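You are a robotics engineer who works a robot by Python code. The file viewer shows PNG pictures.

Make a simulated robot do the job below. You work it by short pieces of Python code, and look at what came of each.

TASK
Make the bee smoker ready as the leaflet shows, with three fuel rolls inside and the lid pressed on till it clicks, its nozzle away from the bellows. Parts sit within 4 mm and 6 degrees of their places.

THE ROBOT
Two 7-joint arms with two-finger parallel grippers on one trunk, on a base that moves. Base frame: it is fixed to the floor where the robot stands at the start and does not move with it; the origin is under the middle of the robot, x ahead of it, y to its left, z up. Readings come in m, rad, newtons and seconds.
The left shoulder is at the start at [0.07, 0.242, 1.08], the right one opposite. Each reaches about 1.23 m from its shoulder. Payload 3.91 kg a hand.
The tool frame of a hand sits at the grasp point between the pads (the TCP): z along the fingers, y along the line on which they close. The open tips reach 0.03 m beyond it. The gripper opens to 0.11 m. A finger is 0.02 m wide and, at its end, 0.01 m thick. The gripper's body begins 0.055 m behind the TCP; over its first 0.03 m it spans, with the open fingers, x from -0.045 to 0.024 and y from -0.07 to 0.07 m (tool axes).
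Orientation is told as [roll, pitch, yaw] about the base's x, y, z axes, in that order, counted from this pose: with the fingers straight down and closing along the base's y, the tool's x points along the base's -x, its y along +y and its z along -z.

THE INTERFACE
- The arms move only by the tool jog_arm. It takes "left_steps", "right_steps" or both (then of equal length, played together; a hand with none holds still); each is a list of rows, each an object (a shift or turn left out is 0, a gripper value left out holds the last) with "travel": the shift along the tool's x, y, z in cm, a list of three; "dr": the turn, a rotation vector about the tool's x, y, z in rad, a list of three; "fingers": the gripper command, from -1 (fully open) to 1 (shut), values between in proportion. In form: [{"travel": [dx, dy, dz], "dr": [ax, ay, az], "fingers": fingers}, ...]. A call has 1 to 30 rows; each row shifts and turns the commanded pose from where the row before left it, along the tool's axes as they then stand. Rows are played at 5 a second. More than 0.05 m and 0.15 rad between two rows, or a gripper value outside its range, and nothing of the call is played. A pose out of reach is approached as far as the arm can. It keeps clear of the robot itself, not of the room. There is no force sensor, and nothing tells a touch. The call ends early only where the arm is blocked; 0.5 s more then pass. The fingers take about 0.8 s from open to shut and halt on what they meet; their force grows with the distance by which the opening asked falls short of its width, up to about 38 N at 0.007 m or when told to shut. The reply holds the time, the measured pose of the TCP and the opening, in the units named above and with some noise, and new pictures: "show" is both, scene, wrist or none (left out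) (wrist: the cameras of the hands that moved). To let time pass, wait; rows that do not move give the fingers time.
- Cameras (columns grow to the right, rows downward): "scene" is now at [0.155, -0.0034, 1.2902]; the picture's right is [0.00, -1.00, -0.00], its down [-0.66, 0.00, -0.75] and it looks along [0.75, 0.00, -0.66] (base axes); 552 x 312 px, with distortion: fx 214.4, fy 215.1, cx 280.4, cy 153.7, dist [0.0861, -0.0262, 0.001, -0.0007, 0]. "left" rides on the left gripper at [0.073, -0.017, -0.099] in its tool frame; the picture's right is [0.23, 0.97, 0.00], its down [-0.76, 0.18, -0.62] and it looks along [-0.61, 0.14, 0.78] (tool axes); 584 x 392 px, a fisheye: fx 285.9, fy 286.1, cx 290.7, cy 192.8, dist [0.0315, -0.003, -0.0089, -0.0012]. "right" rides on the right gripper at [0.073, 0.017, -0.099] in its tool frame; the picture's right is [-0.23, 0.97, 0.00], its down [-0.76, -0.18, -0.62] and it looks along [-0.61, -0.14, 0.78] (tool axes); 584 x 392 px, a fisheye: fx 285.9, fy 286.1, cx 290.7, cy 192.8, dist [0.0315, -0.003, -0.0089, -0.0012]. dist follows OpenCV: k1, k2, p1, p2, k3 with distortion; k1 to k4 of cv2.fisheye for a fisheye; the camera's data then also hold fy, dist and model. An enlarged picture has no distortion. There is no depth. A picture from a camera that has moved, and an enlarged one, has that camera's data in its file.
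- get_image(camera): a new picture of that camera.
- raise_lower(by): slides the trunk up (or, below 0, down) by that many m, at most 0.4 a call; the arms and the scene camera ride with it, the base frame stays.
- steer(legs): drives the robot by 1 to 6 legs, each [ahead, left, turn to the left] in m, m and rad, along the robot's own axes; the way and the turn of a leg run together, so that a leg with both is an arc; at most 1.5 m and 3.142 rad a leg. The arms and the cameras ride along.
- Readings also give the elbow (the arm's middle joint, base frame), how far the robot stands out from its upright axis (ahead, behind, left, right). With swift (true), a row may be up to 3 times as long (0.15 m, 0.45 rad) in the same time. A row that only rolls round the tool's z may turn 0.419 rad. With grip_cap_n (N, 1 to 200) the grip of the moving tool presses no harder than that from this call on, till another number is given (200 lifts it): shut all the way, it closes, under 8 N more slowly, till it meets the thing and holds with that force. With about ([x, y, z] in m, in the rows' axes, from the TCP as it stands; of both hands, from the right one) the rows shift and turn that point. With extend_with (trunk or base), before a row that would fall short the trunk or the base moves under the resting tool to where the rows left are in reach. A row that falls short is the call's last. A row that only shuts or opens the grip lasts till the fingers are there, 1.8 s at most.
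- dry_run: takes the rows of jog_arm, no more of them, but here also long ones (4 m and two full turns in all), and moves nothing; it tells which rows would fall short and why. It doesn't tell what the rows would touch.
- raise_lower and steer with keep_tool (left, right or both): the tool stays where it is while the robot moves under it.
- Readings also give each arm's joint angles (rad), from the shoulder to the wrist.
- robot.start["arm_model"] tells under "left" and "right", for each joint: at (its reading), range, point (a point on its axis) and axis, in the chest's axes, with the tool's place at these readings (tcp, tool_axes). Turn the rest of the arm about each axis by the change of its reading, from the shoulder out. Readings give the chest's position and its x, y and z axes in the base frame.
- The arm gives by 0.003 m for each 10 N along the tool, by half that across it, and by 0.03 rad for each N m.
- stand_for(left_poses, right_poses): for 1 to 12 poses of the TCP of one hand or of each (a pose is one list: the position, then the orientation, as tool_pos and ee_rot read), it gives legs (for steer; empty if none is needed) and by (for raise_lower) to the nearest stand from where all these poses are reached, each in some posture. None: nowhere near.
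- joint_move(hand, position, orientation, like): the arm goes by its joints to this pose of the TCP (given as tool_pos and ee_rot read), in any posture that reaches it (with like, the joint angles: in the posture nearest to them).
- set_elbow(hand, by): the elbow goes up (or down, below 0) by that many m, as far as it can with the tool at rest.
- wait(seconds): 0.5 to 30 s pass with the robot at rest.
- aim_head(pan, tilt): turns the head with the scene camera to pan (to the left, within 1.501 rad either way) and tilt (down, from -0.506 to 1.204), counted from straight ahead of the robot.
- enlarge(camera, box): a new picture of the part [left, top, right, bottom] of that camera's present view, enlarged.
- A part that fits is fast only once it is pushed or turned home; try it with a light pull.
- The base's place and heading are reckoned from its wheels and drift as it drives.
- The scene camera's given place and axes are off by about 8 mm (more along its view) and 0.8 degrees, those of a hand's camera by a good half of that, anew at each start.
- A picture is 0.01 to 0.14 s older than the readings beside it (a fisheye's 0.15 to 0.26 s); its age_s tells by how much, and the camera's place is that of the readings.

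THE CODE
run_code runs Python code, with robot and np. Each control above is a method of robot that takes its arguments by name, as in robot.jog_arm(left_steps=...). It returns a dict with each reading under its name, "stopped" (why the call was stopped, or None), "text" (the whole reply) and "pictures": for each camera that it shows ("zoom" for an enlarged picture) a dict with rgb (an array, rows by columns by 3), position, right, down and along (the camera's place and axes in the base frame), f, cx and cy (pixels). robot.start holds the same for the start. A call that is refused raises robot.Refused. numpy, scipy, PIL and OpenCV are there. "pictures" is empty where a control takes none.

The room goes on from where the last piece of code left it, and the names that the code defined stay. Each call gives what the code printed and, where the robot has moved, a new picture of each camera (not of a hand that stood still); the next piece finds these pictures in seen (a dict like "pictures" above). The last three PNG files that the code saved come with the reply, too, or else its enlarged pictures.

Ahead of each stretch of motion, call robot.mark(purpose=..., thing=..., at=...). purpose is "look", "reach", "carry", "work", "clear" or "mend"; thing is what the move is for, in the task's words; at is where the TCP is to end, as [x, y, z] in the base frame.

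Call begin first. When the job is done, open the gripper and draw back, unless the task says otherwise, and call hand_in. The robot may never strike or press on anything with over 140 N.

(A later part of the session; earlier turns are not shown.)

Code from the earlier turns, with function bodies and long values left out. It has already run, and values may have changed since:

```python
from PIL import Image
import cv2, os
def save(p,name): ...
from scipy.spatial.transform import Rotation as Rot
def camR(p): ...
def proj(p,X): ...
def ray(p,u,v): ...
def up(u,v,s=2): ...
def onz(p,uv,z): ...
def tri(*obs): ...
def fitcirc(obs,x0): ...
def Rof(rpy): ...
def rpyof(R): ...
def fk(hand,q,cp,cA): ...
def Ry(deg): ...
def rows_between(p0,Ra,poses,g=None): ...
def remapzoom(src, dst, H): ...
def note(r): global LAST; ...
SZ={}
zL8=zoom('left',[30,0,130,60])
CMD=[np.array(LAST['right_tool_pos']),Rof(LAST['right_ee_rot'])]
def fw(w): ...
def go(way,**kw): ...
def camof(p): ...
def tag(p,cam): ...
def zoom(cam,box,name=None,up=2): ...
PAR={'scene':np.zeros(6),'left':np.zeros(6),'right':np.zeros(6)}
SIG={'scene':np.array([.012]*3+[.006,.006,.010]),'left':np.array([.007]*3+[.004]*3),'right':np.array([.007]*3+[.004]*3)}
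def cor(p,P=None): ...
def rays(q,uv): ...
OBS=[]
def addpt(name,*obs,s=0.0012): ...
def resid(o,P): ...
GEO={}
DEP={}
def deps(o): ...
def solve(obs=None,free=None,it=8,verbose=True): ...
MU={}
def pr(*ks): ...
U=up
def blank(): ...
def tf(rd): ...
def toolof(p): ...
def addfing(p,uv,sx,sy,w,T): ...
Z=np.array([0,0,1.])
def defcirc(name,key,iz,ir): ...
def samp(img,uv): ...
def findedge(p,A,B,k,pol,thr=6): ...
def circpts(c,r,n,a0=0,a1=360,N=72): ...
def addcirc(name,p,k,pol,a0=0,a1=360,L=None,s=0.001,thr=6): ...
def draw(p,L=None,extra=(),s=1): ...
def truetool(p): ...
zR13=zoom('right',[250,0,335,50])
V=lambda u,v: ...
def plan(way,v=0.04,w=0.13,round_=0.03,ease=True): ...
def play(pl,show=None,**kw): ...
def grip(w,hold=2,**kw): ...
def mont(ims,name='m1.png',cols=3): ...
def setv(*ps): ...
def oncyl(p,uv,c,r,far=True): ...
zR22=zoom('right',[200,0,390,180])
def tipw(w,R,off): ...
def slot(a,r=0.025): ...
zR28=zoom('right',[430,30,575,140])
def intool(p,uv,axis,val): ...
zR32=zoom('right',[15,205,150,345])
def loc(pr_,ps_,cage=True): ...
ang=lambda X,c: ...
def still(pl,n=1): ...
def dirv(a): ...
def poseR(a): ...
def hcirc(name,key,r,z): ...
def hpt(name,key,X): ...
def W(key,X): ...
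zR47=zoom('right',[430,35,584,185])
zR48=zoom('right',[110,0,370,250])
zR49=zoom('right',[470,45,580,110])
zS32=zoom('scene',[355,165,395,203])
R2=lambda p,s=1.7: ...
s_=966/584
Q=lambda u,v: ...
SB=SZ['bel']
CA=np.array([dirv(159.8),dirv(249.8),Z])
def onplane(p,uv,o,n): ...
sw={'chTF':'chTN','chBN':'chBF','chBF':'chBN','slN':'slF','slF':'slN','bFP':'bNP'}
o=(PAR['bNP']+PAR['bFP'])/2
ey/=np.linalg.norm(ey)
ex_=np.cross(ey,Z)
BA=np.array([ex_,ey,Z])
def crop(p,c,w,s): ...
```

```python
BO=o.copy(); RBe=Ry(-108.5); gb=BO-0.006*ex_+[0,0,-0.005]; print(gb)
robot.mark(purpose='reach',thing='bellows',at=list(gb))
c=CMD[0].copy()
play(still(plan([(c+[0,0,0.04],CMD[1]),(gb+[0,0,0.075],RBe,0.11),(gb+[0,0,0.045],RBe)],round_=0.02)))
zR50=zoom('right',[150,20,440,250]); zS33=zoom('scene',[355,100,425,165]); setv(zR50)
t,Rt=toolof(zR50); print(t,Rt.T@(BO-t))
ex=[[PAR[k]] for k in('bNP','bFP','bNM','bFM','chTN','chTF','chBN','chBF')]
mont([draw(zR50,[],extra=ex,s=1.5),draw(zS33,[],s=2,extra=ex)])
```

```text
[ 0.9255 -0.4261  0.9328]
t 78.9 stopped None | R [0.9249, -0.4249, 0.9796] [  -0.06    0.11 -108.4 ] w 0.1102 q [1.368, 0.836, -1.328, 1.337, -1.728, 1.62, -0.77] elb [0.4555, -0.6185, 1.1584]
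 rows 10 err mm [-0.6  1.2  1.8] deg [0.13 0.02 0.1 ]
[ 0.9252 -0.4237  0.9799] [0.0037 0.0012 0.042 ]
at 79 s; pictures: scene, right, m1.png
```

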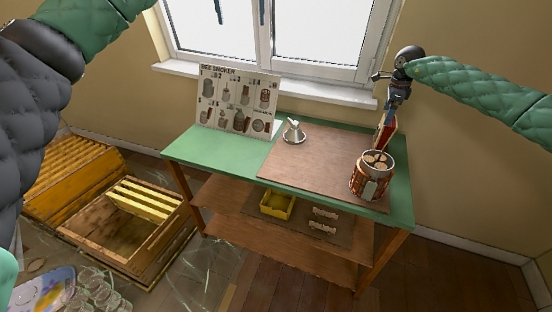

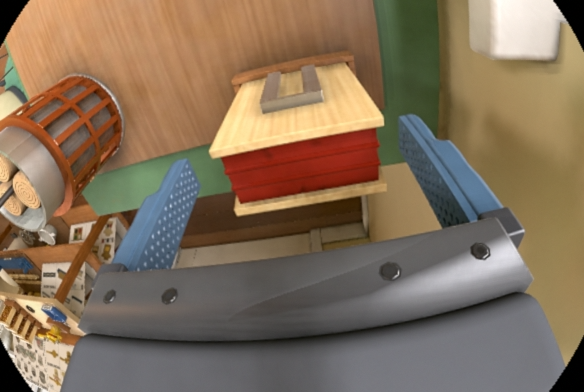

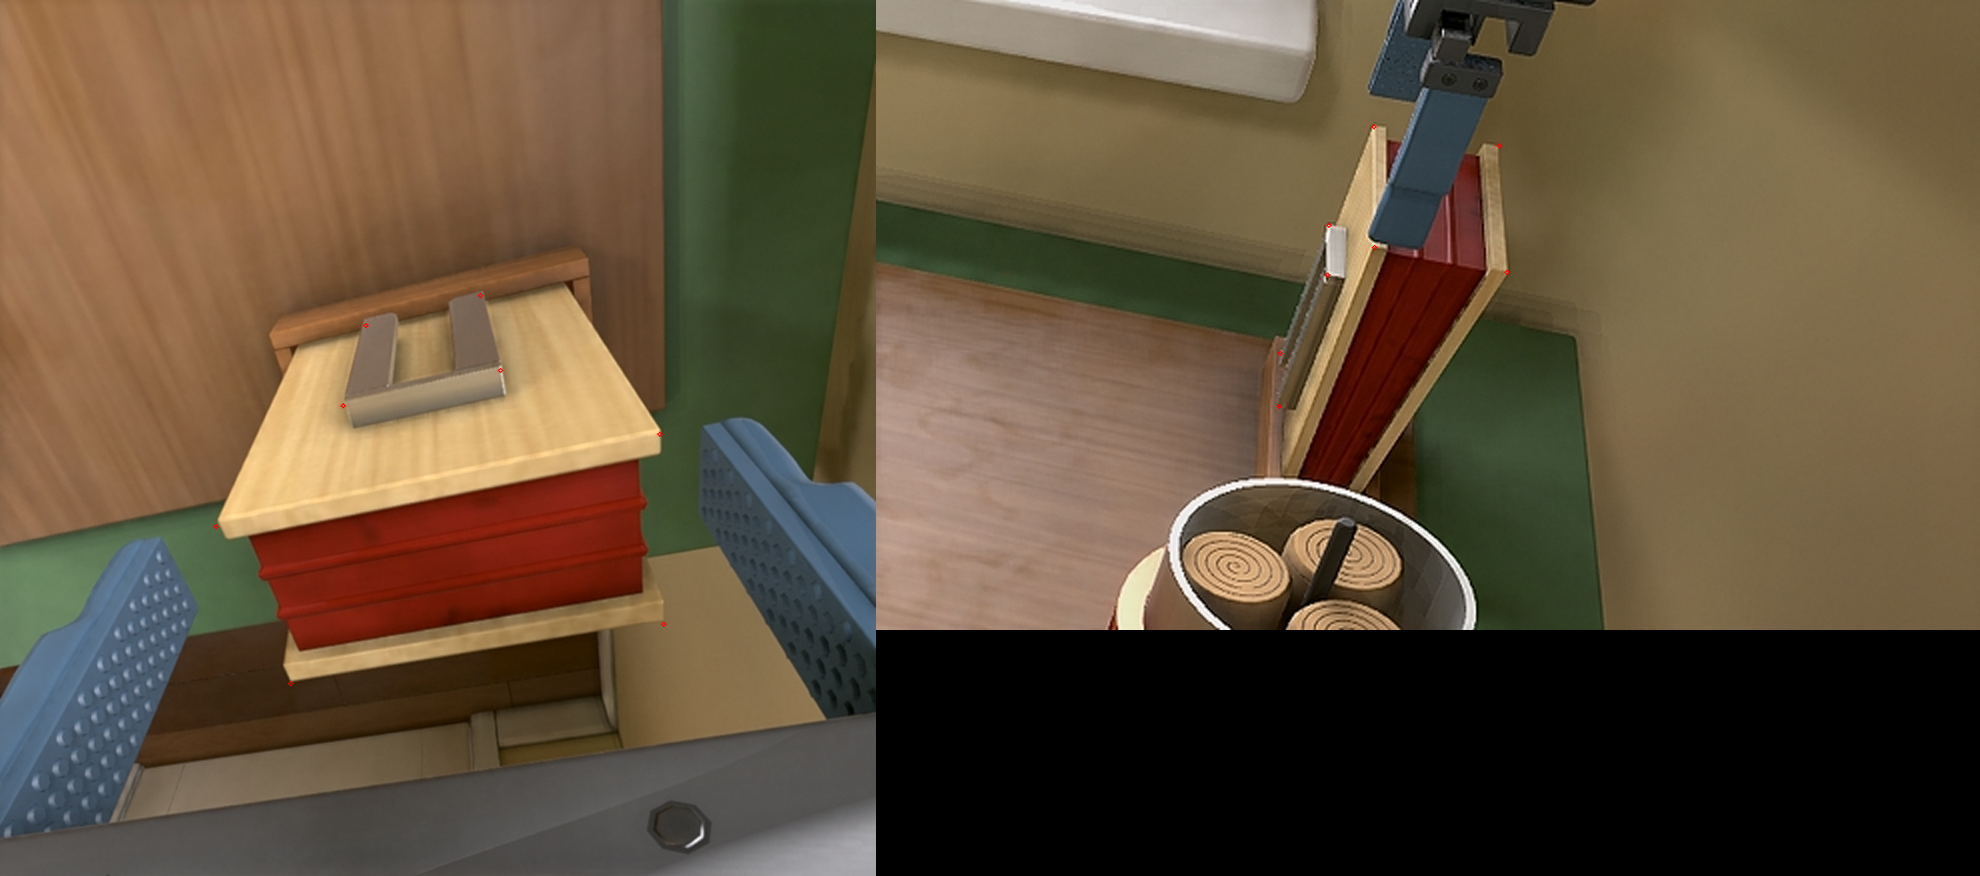

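```python
for n,uv in [('bNP',(220,521)),('bFP',(660,433)),('bNM',(291,681)),('bFM',(662,620)),('chTN',(347,403)),('chTF',(503,368)),('chBN',(364,321)),('chBF',(482,293))]: addpt(n,(zR50,V(*uv)))
gb2=CMD[0]+RBe@np.array([0,0.0012,0.046])
r=go([(gb2,RBe)],v=0.02)
grip(0,hold=3)
zR51=zoom('right',[150,20,440,250]); setv(zR51)
robot.mark(purpose='carry',thing='bellows',at=[0.611,-0.2935,0.934])
play(still(plan([(CMD[0]+[0,0,0.045],RBe)],v=0.012)))
zR52=zoom('right',[150,20,440,250]); zR53=zoom('right',[235,40,345,140]); zS34=zoom('scene',[355,100,425,165]); setv(zR52)
mont([cv2.addWeighted(zR51['rgb'],.5,zR52['rgb'],.5,0),zR53['rgb'],draw(zS34,[],s=1.4)])
```

```text
t 80.1 stopped None | R [0.9263, -0.426, 0.9327] [  -0.06    0.11 -108.4 ] w 0.1102 q [1.321, 0.829, -1.339, 1.318, -1.749, 1.564, -0.782] elb [0.4536, -0.6167, 1.1399]
 rows 4 err mm [-0.4  0.5  0.9] deg [0.13 0.02 0.1 ]
t 81.4 stopped None | R [0.926, -0.4258, 0.9325] [   0.      0.   -108.52] w 0.0996 q [1.321, 0.831, -1.34, 1.319, -1.751, 1.564, -0.778] elb [0.4505, -0.6163, 1.1378]
t 82.9 stopped None | R [0.9297, -0.4239, 0.9781] [   0.06    0.   -108.63] w 0.0996 q [1.367, 0.831, -1.325, 1.33, -1.737, 1.618, -0.773] elb [0.4535, -0.6156, 1.1579]
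 rows 7 err mm [3.  2.6 1.3] deg [-0.02 -0.05 -0.13]
at 83 s; pictures: scene, right, m1.png
```

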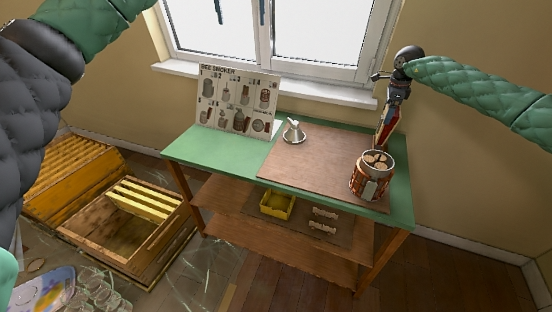

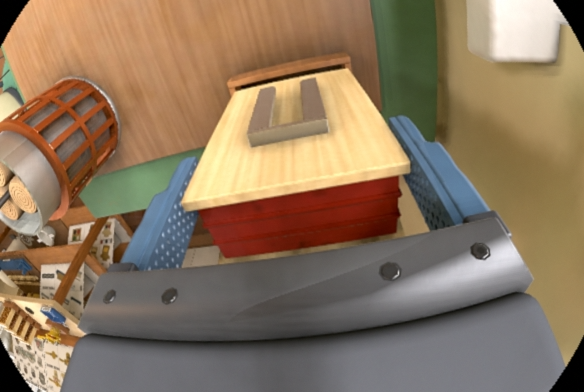

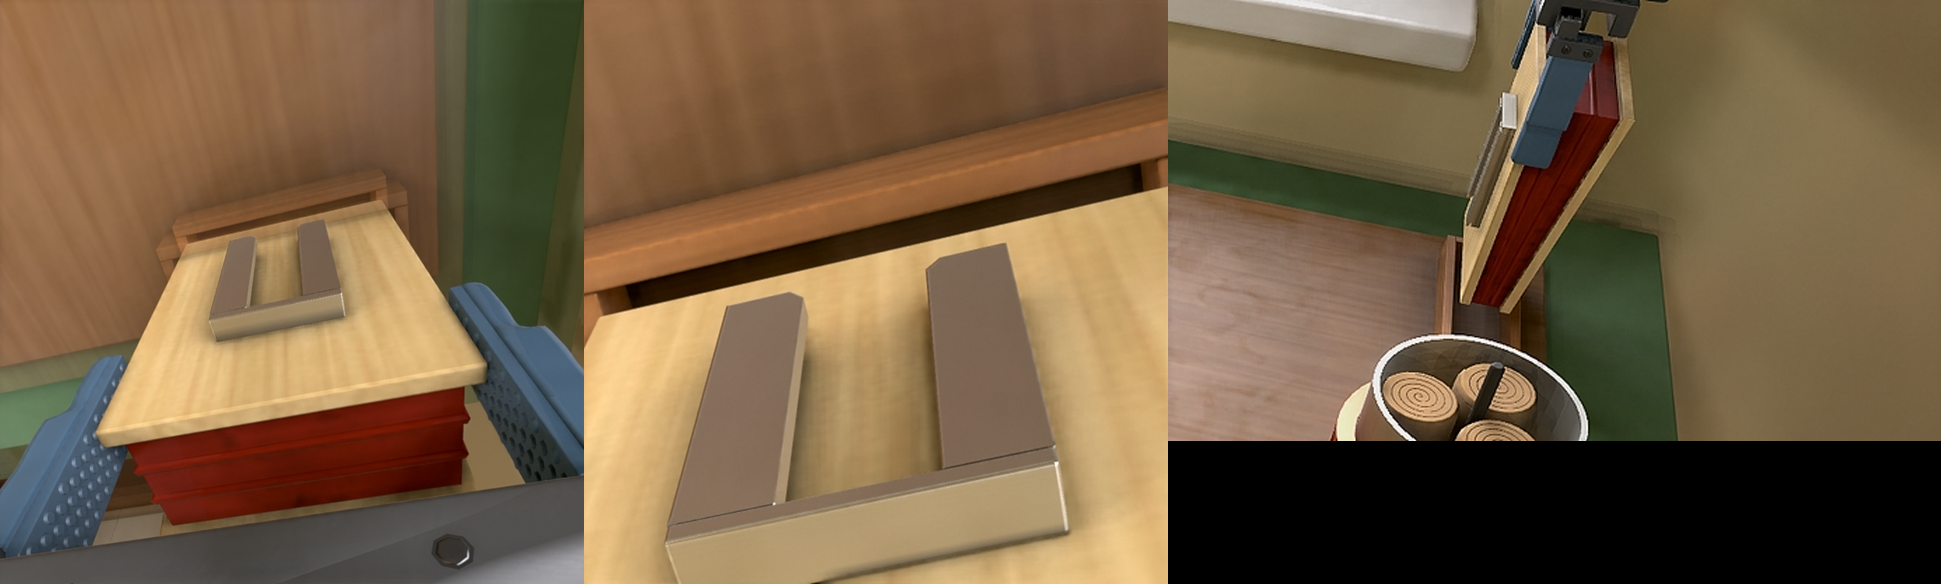

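```python
PAR['bd']=np.array([0.148,0.0082,0.0204,0.0357,0.109,0.009]); MU['bd']=PAR['bd'].copy(); SIG['bd']=np.array([.002,.0003,.0003,.0005,.001,.0005])
BP=dict(tN=lambda d:[0,.05,0],tF=lambda d:[0,-.05,0],bN=lambda d:[0,.05,-d[0]],bF=lambda d:[0,-.05,-d[0]],cTN=lambda d:[d[1],d[2],-d[3]],cTF=lambda d:[d[1],-d[2],-d[3]],cBN=lambda d:[d[1],d[2],-d[4]],cBF=lambda d:[d[1],-d[2],-d[4]],
        wN=lambda d:[0,d[2],-d[3]],wF=lambda d:[0,-d[2],-d[3]],sTN=lambda d:[d[1],d[5],-.04],sBN=lambda d:[d[1],d[5],-.105],sTF=lambda d:[d[1],-d[5],-.04],sBF=lambda d:[d[1],-d[5],-.105],oN=lambda d:[-.0512,.05,.0005],oF=lambda d:[-.0512,-.05,.0005])
def bw(P,n): return P['bh'][:3]+poseR(P['bh'])@np.array(BP[n](P['bd']))
for n in BP: GEO['B'+n]=(lambda n:lambda P,p:bw(P,n))(n); DEP['B'+n]=['bh','bd']
def bline(a,b):
    n='BL'+a+b; GEO[n]=lambda P,p:(bw(P,a),bw(P,b)); DEP[n]=['bh','bd']; return n
def addline(name,p,k,L,t0=0.05,t1=0.95,pol=0,s=0.001,thr=4):
    L[:]=[o for o in L if not(o[1]==name and o[2] is p)]
    a,b=GEO[name](PAR,p); A=a+np.linspace(t0,t1,30)[:,None]*(b-a); n=np.cross(b-a,a-cor(p)['position']); n/=np.linalg.norm(n)
    uv=findedge(p,A,A+0.001*n,k,pol,thr)
    if len(uv)>4: L.append(('line',name,p,uv,s))
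G=lambda n,p,uv,s=.002:('gpt',n,p,np.array([uv],float),s)
t,Rt=toolof(zR52); h2=dict(zR52,view='right_fixed'); h3=dict(zR53,view='right_fixed')
PAR['bh']=np.array([*(t+Rt@[0.005,0,-0.005]),0,0,np.radians(71.5)])
S4=lambda u,v:up(u-1168,v,1.4)
L=[G('BtN',h2,(97,436)),G('BtF',h2,(486,364)),G('BbF',h2,(380,200)),G('BbN',h3,(14,317),.001),G('BcTN',h3,(82,543),.001),G('BcTF',h3,(473,461),.001),G('BcBN',h3,(142,306),.001),G('BcBF',h3,(422,243),.001),G('BwF',h3,(484,530),.001),
   G('BbN',zS34,S4(1461,301),.001),G('BcTN',zS34,S4(1502,126),.001),G('BcTF',zS34,S4(1503,93),.001),G('BoN',zS34,S4(1635,121),.001)]
SIG[zS34['view']]=np.array([.001]*3+[.001]*3)
fr=lambda k:k in('bh','bd',zS34['view'])
solve(L,free=fr,it=4)
for k in (3,2):
    for a,b in [('tN','bN'),('tF','bF')]: addline(bline(a,b),h2,k,L)
    for a,b in [('bN','bF'),('cTN','cBN'),('cTF','cBF'),('sTF','sBF')]: addline(bline(a,b),h3,k,L)
    solve(L,free=fr,it=3,verbose=k==2)
pr('bh','bd',zS34['view']); BT=Rt.T@(PAR['bh'][:3]-t); BR=Rt.T@poseR(PAR['bh'])
print(np.degrees(PAR['bh'][3:]),BT,np.degrees(Rot.from_matrix(BR@np.diag([1,-1,-1.])).as_rotvec()))
ex=[[bw(PAR,n)] for n in BP]
mont([draw(h2,L,extra=ex),draw(h3,L,extra=ex),draw(zS34,L,s=1.4,extra=ex)])
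```

```text
big gpt BtN right_fixed 2.2
 big gpt BwF right_fixed 2.0
bh [ 0.9306 -0.4184  0.9833  0.0002 -0.004   1.2448] +- [0.1 0.1 0.3 1.2 1.  1.4]
bd [0.1485 0.0084 0.0205 0.036  0.1094 0.0091] +- [0.6 0.1 0.1 0.3 0.6 0.1]
scene_0.1595_-0.0025_1.4381_0.0027 [-0.0002 -0.0004  0.     -0.0004  0.0001  0.0001] +- [0.8 0.8 1.  0.8 0.8 1. ]
[ 0.011  -0.2303 71.3206] [ 0.006  -0.0002 -0.0043] [-0.0943  0.0428  0.1957]
at 83 s; pictures: m1.png
```

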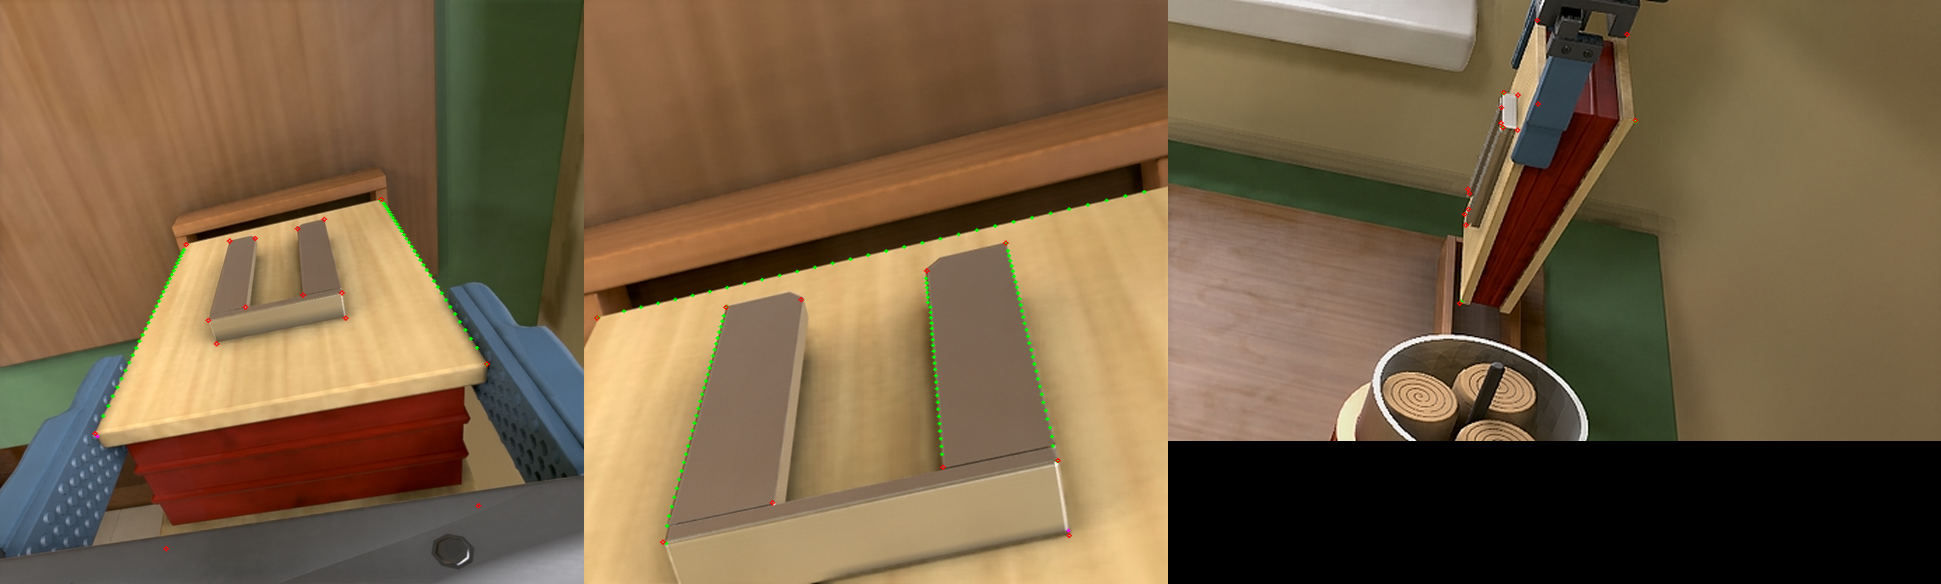

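```python
RQ=Ry(-200.0); ob=np.array([*PAR['can'][:2],0])+0.0708*dirv(159.8); pq=ob-RQ@np.array([BT[0],BT[1],0]); print(pq)
c=CMD[0].copy()
pl=plan([([0.88,-0.42,1.12],Ry(-125)),([0.70,-0.345,1.135],Ry(-180)),(pq+[0,0,1.135],RQ),(pq+[0,0,1.052],RQ)],round_=0.02,v=0.036,w=0.12)
print(robot.dry_run(right_steps=rows_between(CMD[0],CMD[1],[(p,R) for p,R,f in pl]))['text'])
for p_,R_,f in pl:
    pts=np.array([p_+R_@np.array([x,y,0.1442]) for x in(0.014,-0.02) for y in np.linspace(-.05,.05,11)]); print(pts[0,2].round(3),np.linalg.norm(pts[:,:2]-PAR['can'][:2],axis=1).min().round(3),end=' | ')
blank()
```

```text
[ 0.6104 -0.2934  0.    ]
every row is in reach
0.846 0.212 | 0.88 0.202 | 0.913 0.191 | 0.947 0.18 | 0.973 0.165 | 0.978 0.141 | 0.98 0.117 | 0.982 0.093 | 0.983 0.071 | 0.985 0.05 | 0.987 0.031 | 0.989 0.016 | 0.99 0.005 | 0.991 0.003 | 0.991 0.029 | 0.985 0.057 | 0.955 0.063 | 0.92 0.063 | 0.908 0.063 |
at 83 s; pictures: scene, a.png
```

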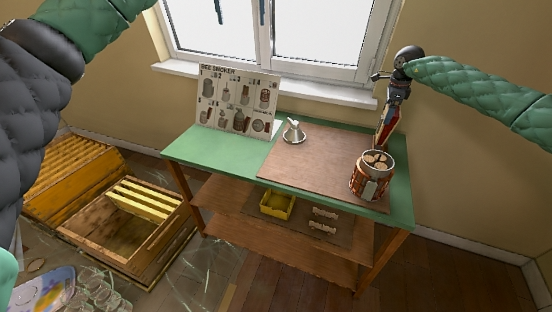

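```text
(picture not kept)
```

```python
play(still(pl))
zR54=zoom('right',[170,0,420,230]); zR55=zoom('right',[240,20,340,120]); zS35=zoom('scene',[340,125,430,210]); setv(zR54)
t,Rt=toolof(zR54); print(t)
def setbh(t,Rt):
    M=Rt@BR; y=np.arctan2(M[1,0],M[0,0]); rv=Rot.from_matrix(M@Rot.from_euler('z',-y).as_matrix()).as_rotvec(); PAR['bh']=np.array([*(t+Rt@BT),rv[0],rv[1],y])
setbh(t,Rt)
ex=[[bw(PAR,n)] for n in BP]+[[PAR[k]] for k in('rtL','rtR','railL','railR')]+[circpts(*GEO['canO'](PAR,0))]
mont([draw(zR54,[],extra=ex),draw(zR55,[],s=1.5),draw(zS35,[],s=2,extra=ex)],cols=2)
```

```text
t 87.2 stopped None | R [0.6077, -0.2949, 1.0518] [ -0.23   0.23 160.31] w 0.0996 q [1.34, 1.121, -1.262, 2.225, -1.602, 1.705, 1.429] elb [0.333, -0.7143, 1.1791]
 rows 20 err mm [-2.7 -1.5 -0.2] deg [ 0.14 -0.29  0.31]
[ 0.6077 -0.2953  1.0515]
at 87 s; pictures: scene, right, m1.png
```

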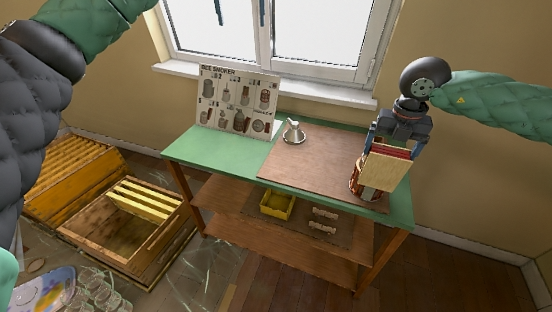

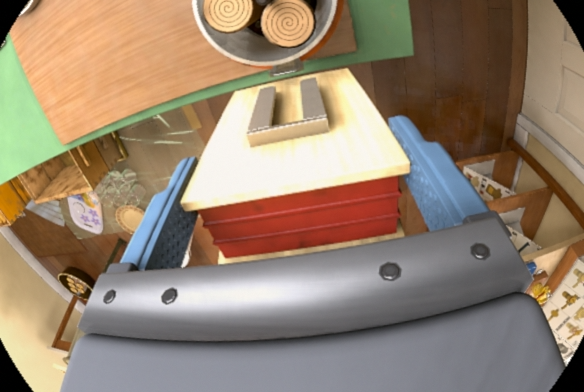

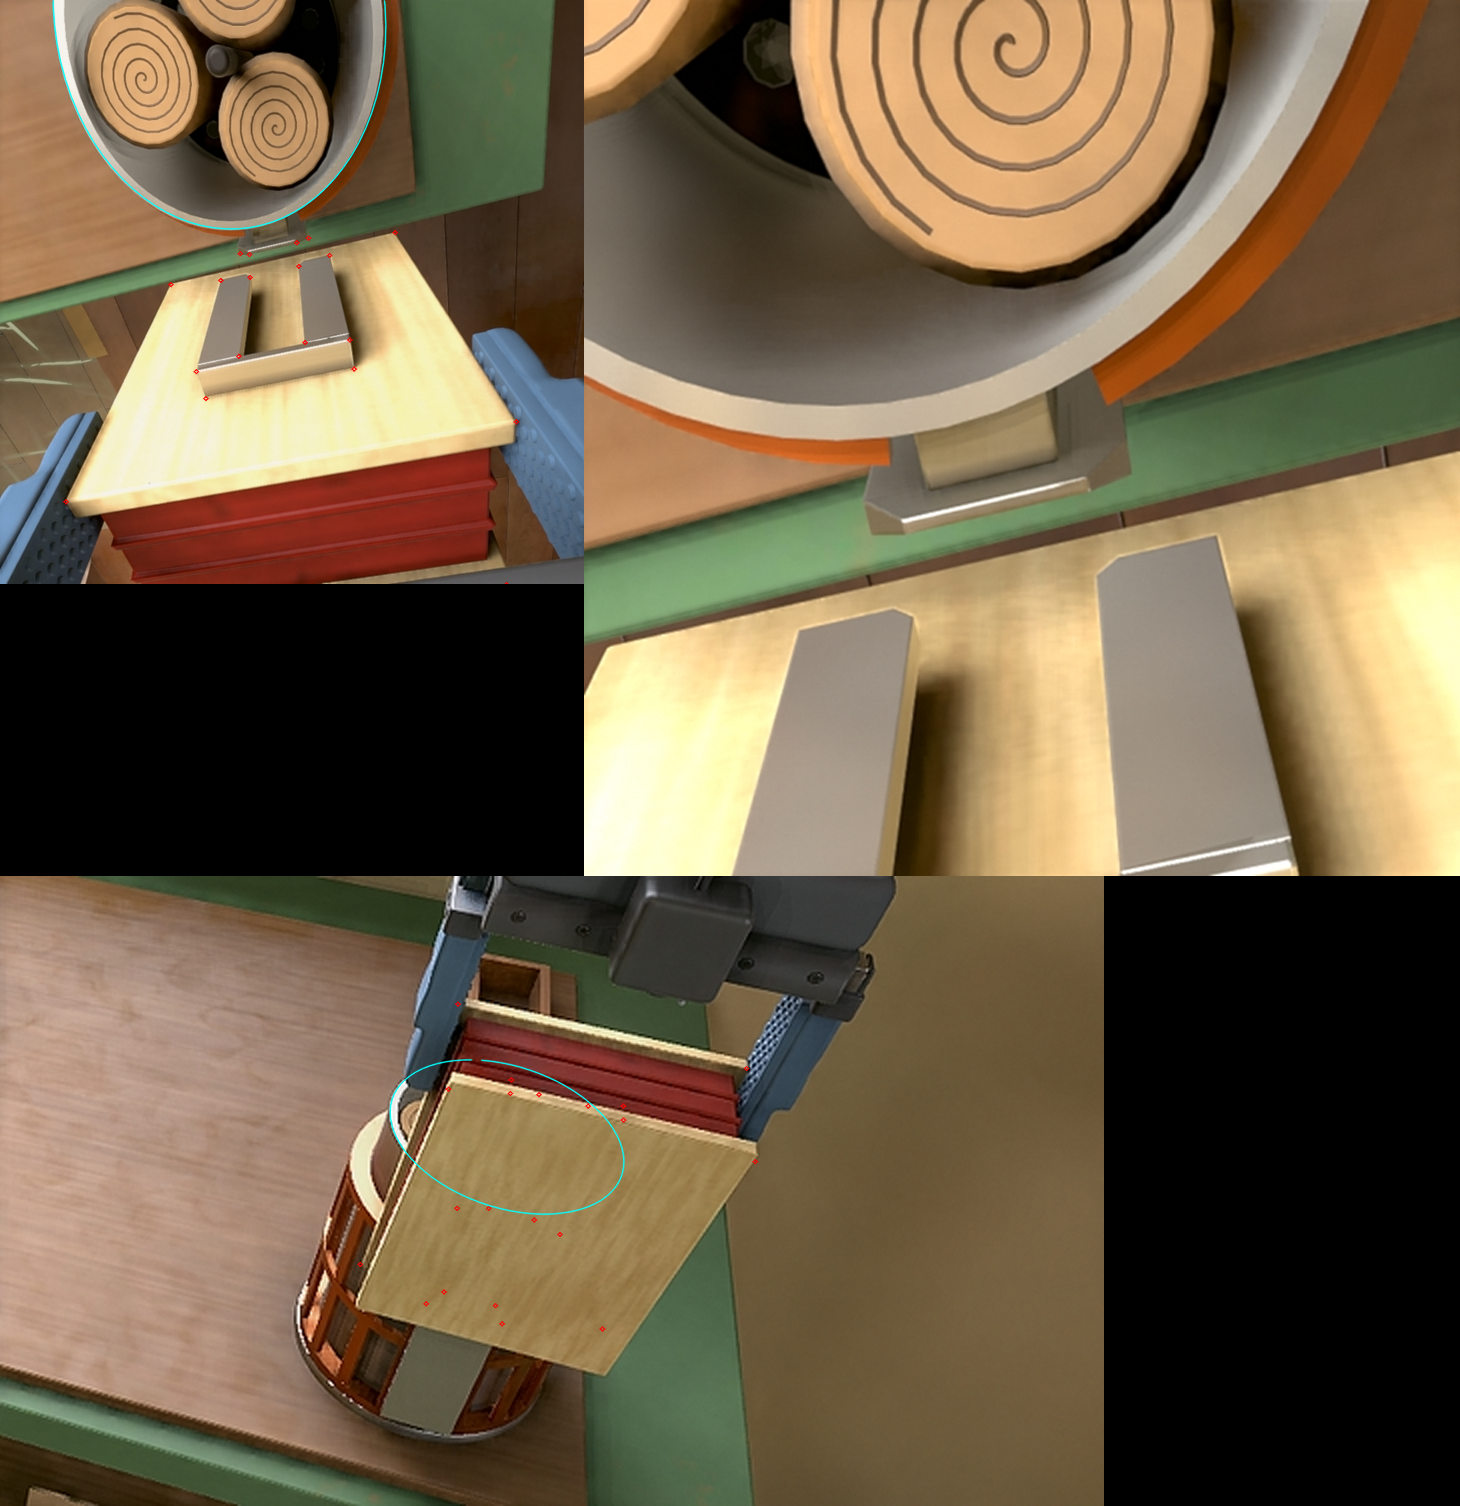

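```python
def relb(pw,pz,pts):
    L=[('pt',n,pz,np.array([uv],float),.001) for n,uv in pts]
    for k in (6,3,2):
        addcirc('canO',pw,k,0,L=L); addcirc('canI',pw,k,1,L=L); addcirc('canO',pz,k*2,0,L=L)
        solve(L,free=lambda k:k==pw['view'],it=4,verbose=k==2)
    pr(pw['view']); t,Rt=truetool(pw); setbh(t,Rt)
    f=lambda X:(CA@(W('bh',X)[0]-PAR['can'][:3])*1e3).round(1)
    print('rail frame (radial,lateral,z): top',f([0,0,0]),'mouth',f([0,0,-.1094]),'foot',f([0,0,-.1485]),'deg',np.degrees(PAR['bh'][3:]).round(2))
    return L
L=relb(zR54,zR55,[('rtR',V(903-584,532)),('rtL',V(1090-584,490)),('railR',V(872-584,535)),('railL',V(1130-584,472))])
blank()
```

```text
right_0.6709_-0.3367_1.1495_0.3405 [ 0.0001 -0.0005  0.0004  0.0005  0.0001 -0.0011] +- [1.1 1.  1.1 0.3 0.2 0.3]
rail frame (radial,lateral,z): top [ 72.2   3.3 116.8] mouth [71.5  2.9  7.4] foot [ 71.2   2.8 -31.7] deg [  0.07  -0.43 -20.02]
at 87 s; pictures: a.png
```

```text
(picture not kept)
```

```python
def adjust(dworld,rv,about):
    """shift by dworld, and turn by world rotvec rv about a point given in the tool frame"""
    Rn=Rot.from_rotvec(rv).as_matrix()@CMD[1]; c=CMD[0]+CMD[1]@about+dworld
    return c-Rn@about,Rn
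mouth=BT+np.array([0,0,.1094])
p1,R1_=adjust(CA.T@np.array([-0.001,-0.0026,-0.008]),np.radians([-0.06,0.35,-0.15]),mouth)
play(still(plan([(p1,R1_),(p1+[0,0,-0.033],R1_)],v=0.01,round_=0.002)))
zR56=zoom('right',[170,0,420,230]); zR57=zoom('right',[240,30,340,130]); setv(zR56)
t,Rt=toolof(zR56); setbh(t,Rt)
ex=[[bw(PAR,n)] for n in BP]+[[PAR[k]] for k in('rtL','rtR','railL','railR')]+[circpts(*GEO['canO'](PAR,0))]
mont([draw(zR56,[],extra=ex),draw(zR57,[],s=1.5)],cols=2)
```

```text
t 88.8 stopped None | R [0.6131, -0.2895, 1.0116] [ -0.11  -0.4  159.8 ] w 0.0996 q [1.288, 1.107, -1.288, 2.211, -1.658, 1.665, 1.435] elb [0.3324, -0.7091, 1.1627]
 rows 7 err mm [0.2 1.7 0.6] deg [ 0.31 -0.01 -0.05]
at 89 s; pictures: scene, right, m1.png
```

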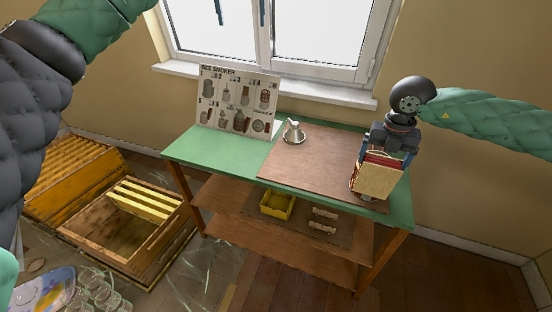

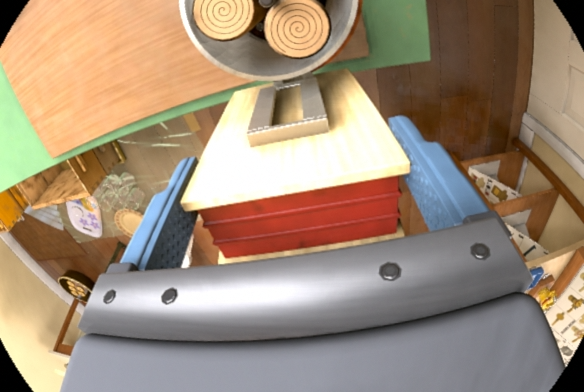

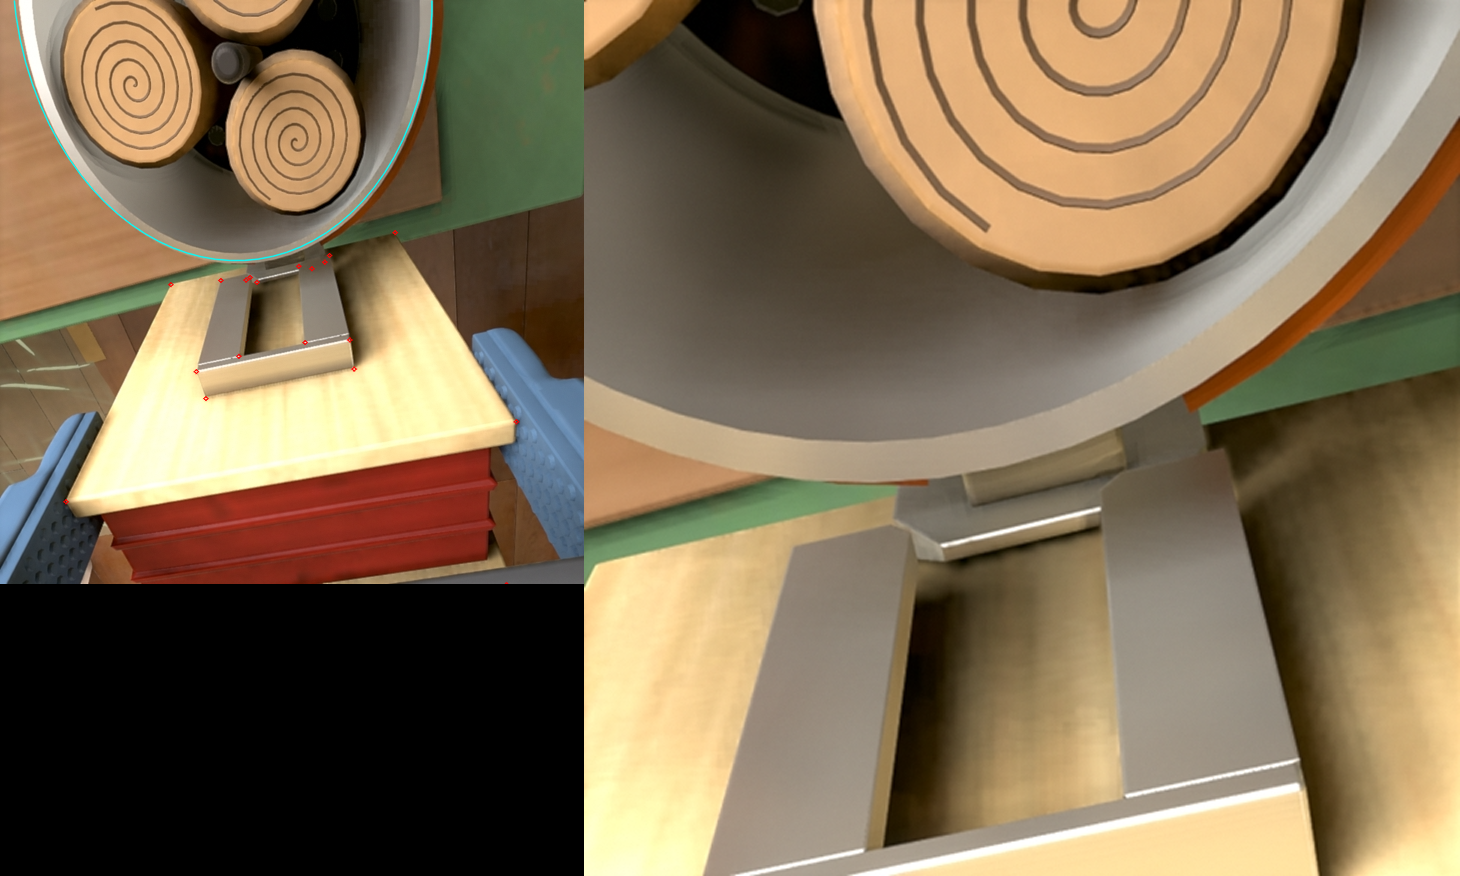

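```python
L=relb(zR56,zR57,[('rtR',V(944-584,561))])
zS36=zoom('scene',[335,160,405,215])
ex=[circpts(*GEO['footO'](PAR,0))]+[[PAR['railLb']],[PAR['railRb']]]
mont([draw(zR57,L,extra=[[PAR[k]] for k in('rtL','rtR','railL','railR')]),draw(zS36,[],s=2,extra=ex)])
```

```text
right_0.6751_-0.3325_1.1088_0.3438 [ 0.0001 -0.0004  0.     -0.0006 -0.0004 -0.0011] +- [1.1 1.1 1.2 0.2 0.2 0.3]
rail frame (radial,lateral,z): top [70.  -3.  76.5] mouth [ 70.5  -3.1 -32.9] foot [ 70.7  -3.1 -72. ] deg [  0.13   0.22 -20.29]
at 89 s; pictures: m1.png
```

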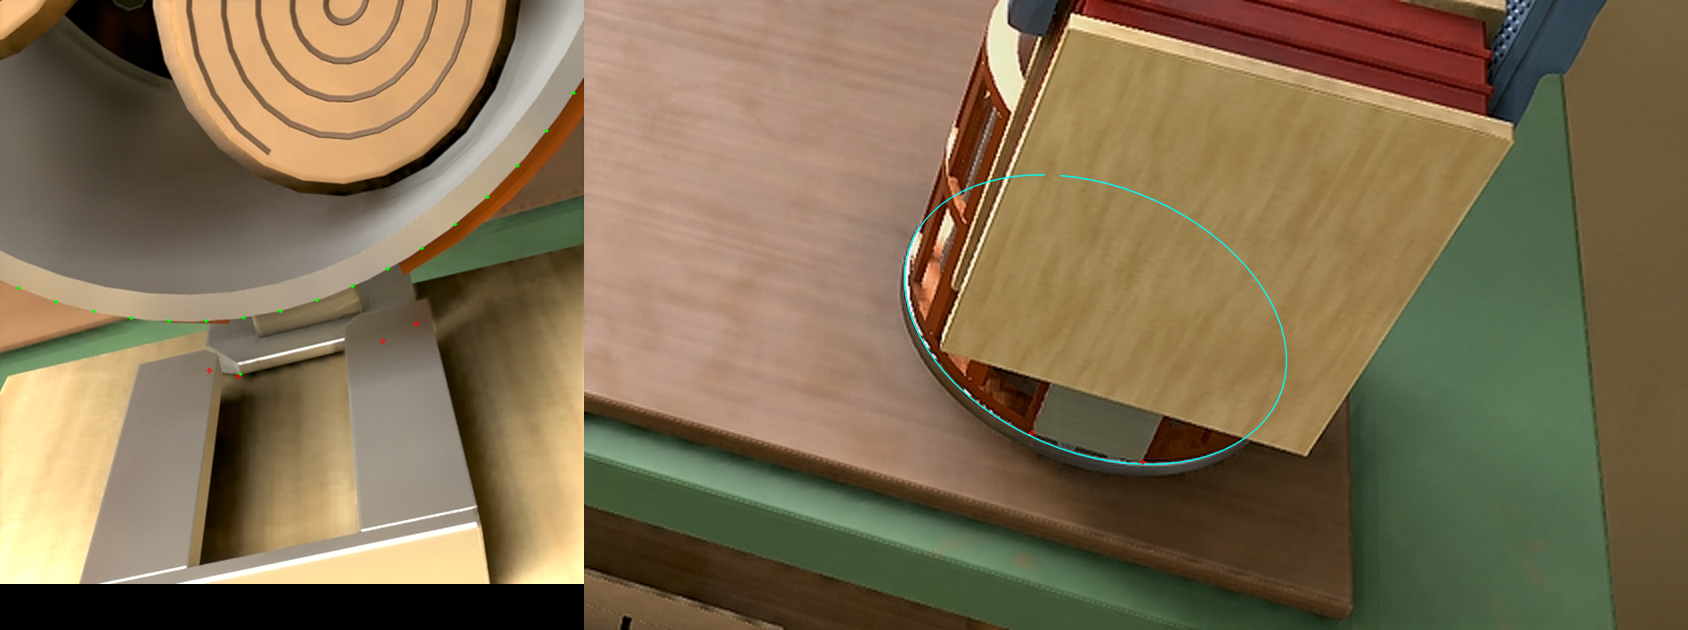

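```python
p1,R1_=adjust(CA.T@np.array([-0.0002,0.0028,-0.003]),np.radians([0,0,0]),mouth)
play(still(plan([(p1,R1_)],v=0.0025,ease=False)))
zR58=zoom('right',[170,0,420,230]); zR59=zoom('right',[240,30,340,130]); setv(zR58)
L=relb(zR58,zR59,[])
mont([draw(zR59,L,s=1.5,extra=[[PAR[k]] for k in('rtL','rtR','railL','railR')])])
```

```text
t 89.6 stopped None | R [0.6127, -0.2939, 1.0076] [ -0.11  -0.52 159.8 ] w 0.0996 q [1.281, 1.114, -1.288, 2.21, -1.66, 1.658, 1.426] elb [0.3333, -0.713, 1.1609]
 rows 3 err mm [ 0.6 -0.  -0.4] deg [ 0.34  0.09 -0.05]
right_0.6758_-0.3341_1.1058_0.3465 [ 0.0003  0.0001  0.0001  0.0005 -0.0005 -0.0008] +- [1.2 1.2 1.2 0.2 0.2 0.2]
rail frame (radial,lateral,z): top [69.5 -0.9 73.5] mouth [ 70.3  -1.1 -35.9] foot [ 70.6  -1.1 -75. ] deg [  0.23   0.38 -20.4 ]
at 90 s; pictures: scene, right, m1.png
```

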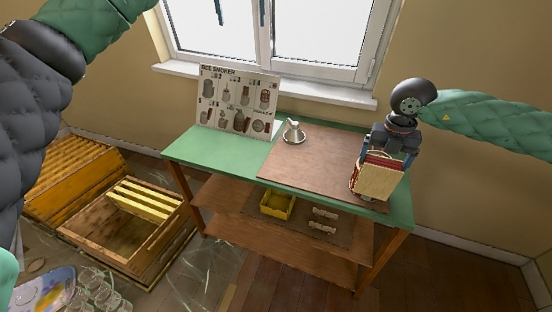

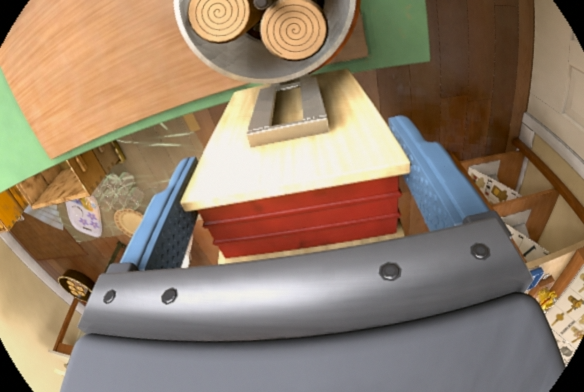

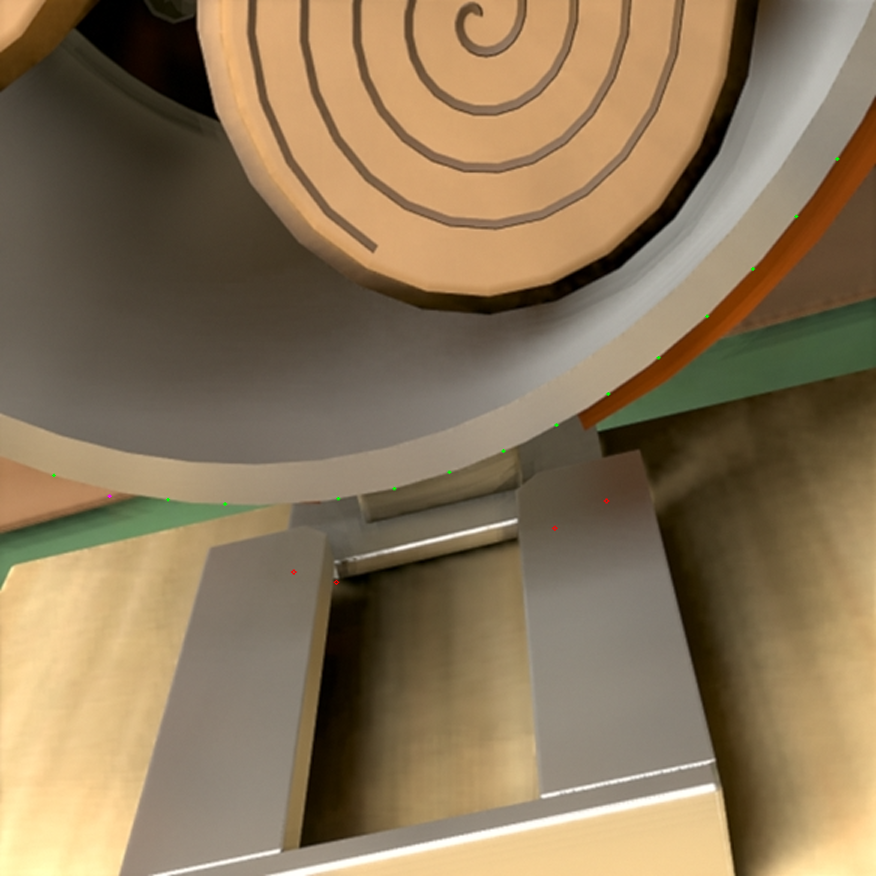

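```python
robot.mark(purpose='work',thing='bellows',at=[0.612,-0.294,0.936])
p1,R1_=adjust(CA.T@np.array([-0.0001,0.0013,-0.006]),np.radians([-0.1,-0.2,0.1]),mouth)
play(still(plan([(p1,R1_),(p1+[0,-0.0003,-0.017],R1_)],v=0.005,round_=0.001)))
zR60=zoom('right',[170,0,420,230]); zR61=zoom('right',[240,50,340,150]); setv(zR60)
L=relb(zR60,zR61,[])
mont([cv2.addWeighted(zR58['rgb'],.5,zR60['rgb'],.5,0),draw(zR61,L,s=1.5,extra=[[PAR[k]] for k in('rtL','rtR','railL','railR')])])
```

```text
t 91.2 stopped None | R [0.6093, -0.2961, 0.9841] [ -0.11   0.11 159.86] w 0.0996 q [1.269, 1.121, -1.325, 2.215, -1.702, 1.623, 1.426] elb [0.3287, -0.7149, 1.1571]
 rows 7 err mm [-2.1 -0.9 -0.9] deg [ 0.23 -0.3  -0.09]
right_0.6727_-0.3373_1.0828_0.3418 [-0.0001 -0.0003 -0.0003 -0.0013  0.0006 -0.0005] +- [1.2 1.2 1.2 0.2 0.2 0.2]
rail frame (radial,lateral,z): top [70.8  1.3 50. ] mouth [ 70.4   1.3 -59.4] foot [ 70.2   1.4 -98.5] deg [ -0.1   -0.21 -20.41]
at 91 s; pictures: scene, right, m1.png
```

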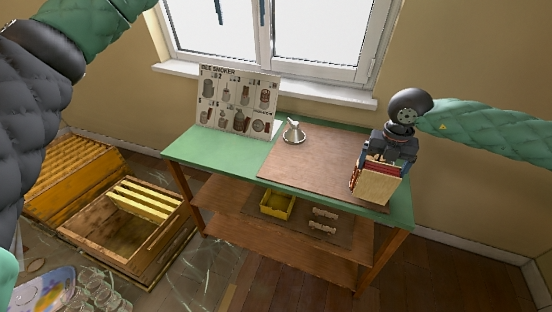

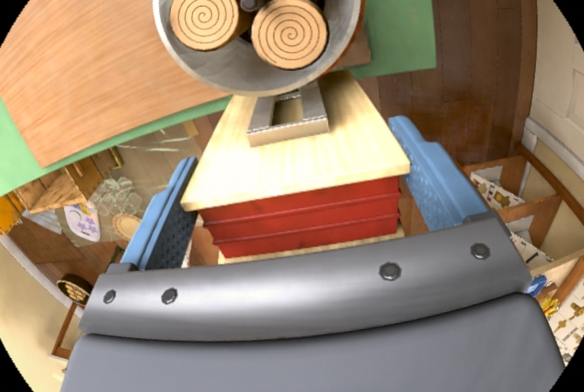

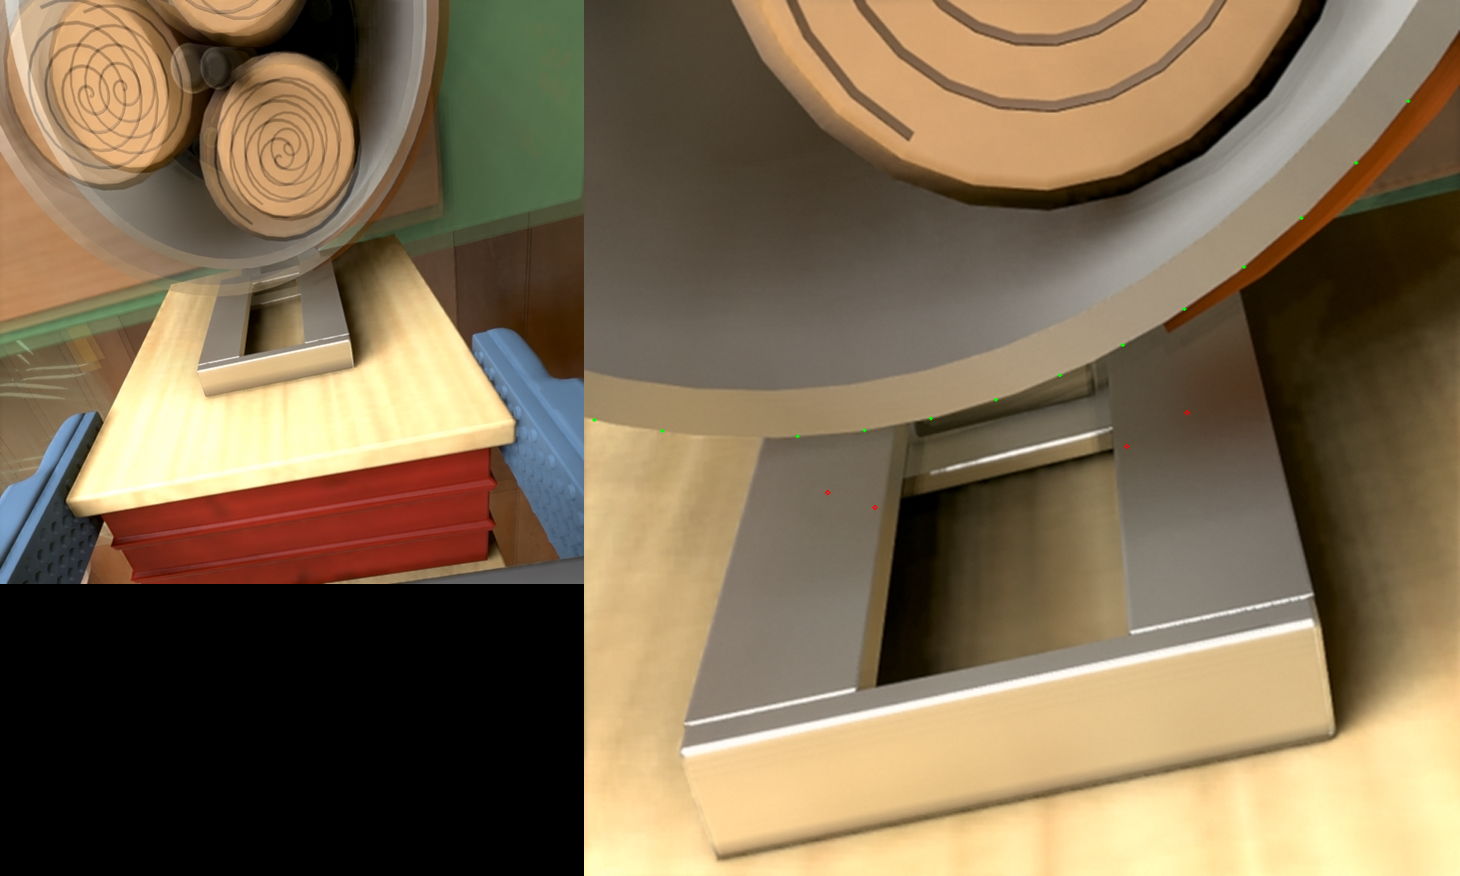

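```python
p=CMD[0].copy(); Rk=CMD[1].copy()
play(still(plan([(p+CA.T@np.array([-0.0002,-0.0005,-0.050]),Rk)],v=0.009)))
zR62=zoom('right',[150,0,420,230]); zR63=zoom('right',[230,70,340,170]); setv(zR62); zS37=zoom('scene',[335,160,405,215])
L=relb(zR62,zR63,[])
ex=[circpts(*GEO['footO'](PAR,0))]
mont([draw(zR62,L,extra=[[bw(PAR,n)] for n in BP]),draw(zR63,L,extra=[[PAR[k]] for k in('rtL','rtR','railL','railR')]),draw(zS37,[],s=1.4,extra=ex)])
```

```text
t 92.9 stopped None | R [0.6115, -0.2936, 0.9353] [  0.     0.11 159.86] w 0.0996 q [1.204, 1.11, -1.354, 2.196, -1.778, 1.571, 1.421] elb [0.3277, -0.7085, 1.1398]
 rows 8 err mm [-0.2  1.2  0.3] deg [ 0.12 -0.26 -0.09]
right_0.6727_-0.3357_1.0335_0.3400 [ 0.     -0.0003 -0.0002 -0.0015  0.0006 -0.0015] +- [1.2 1.2 1.2 0.1 0.1 0.2]
rail frame (radial,lateral,z): top [70.8  0.   1.5] mouth [  70.5    0.4 -107.9] foot [  70.4    0.5 -147. ] deg [ -0.23  -0.09 -20.4 ]
at 93 s; pictures: scene, right, m1.png
```

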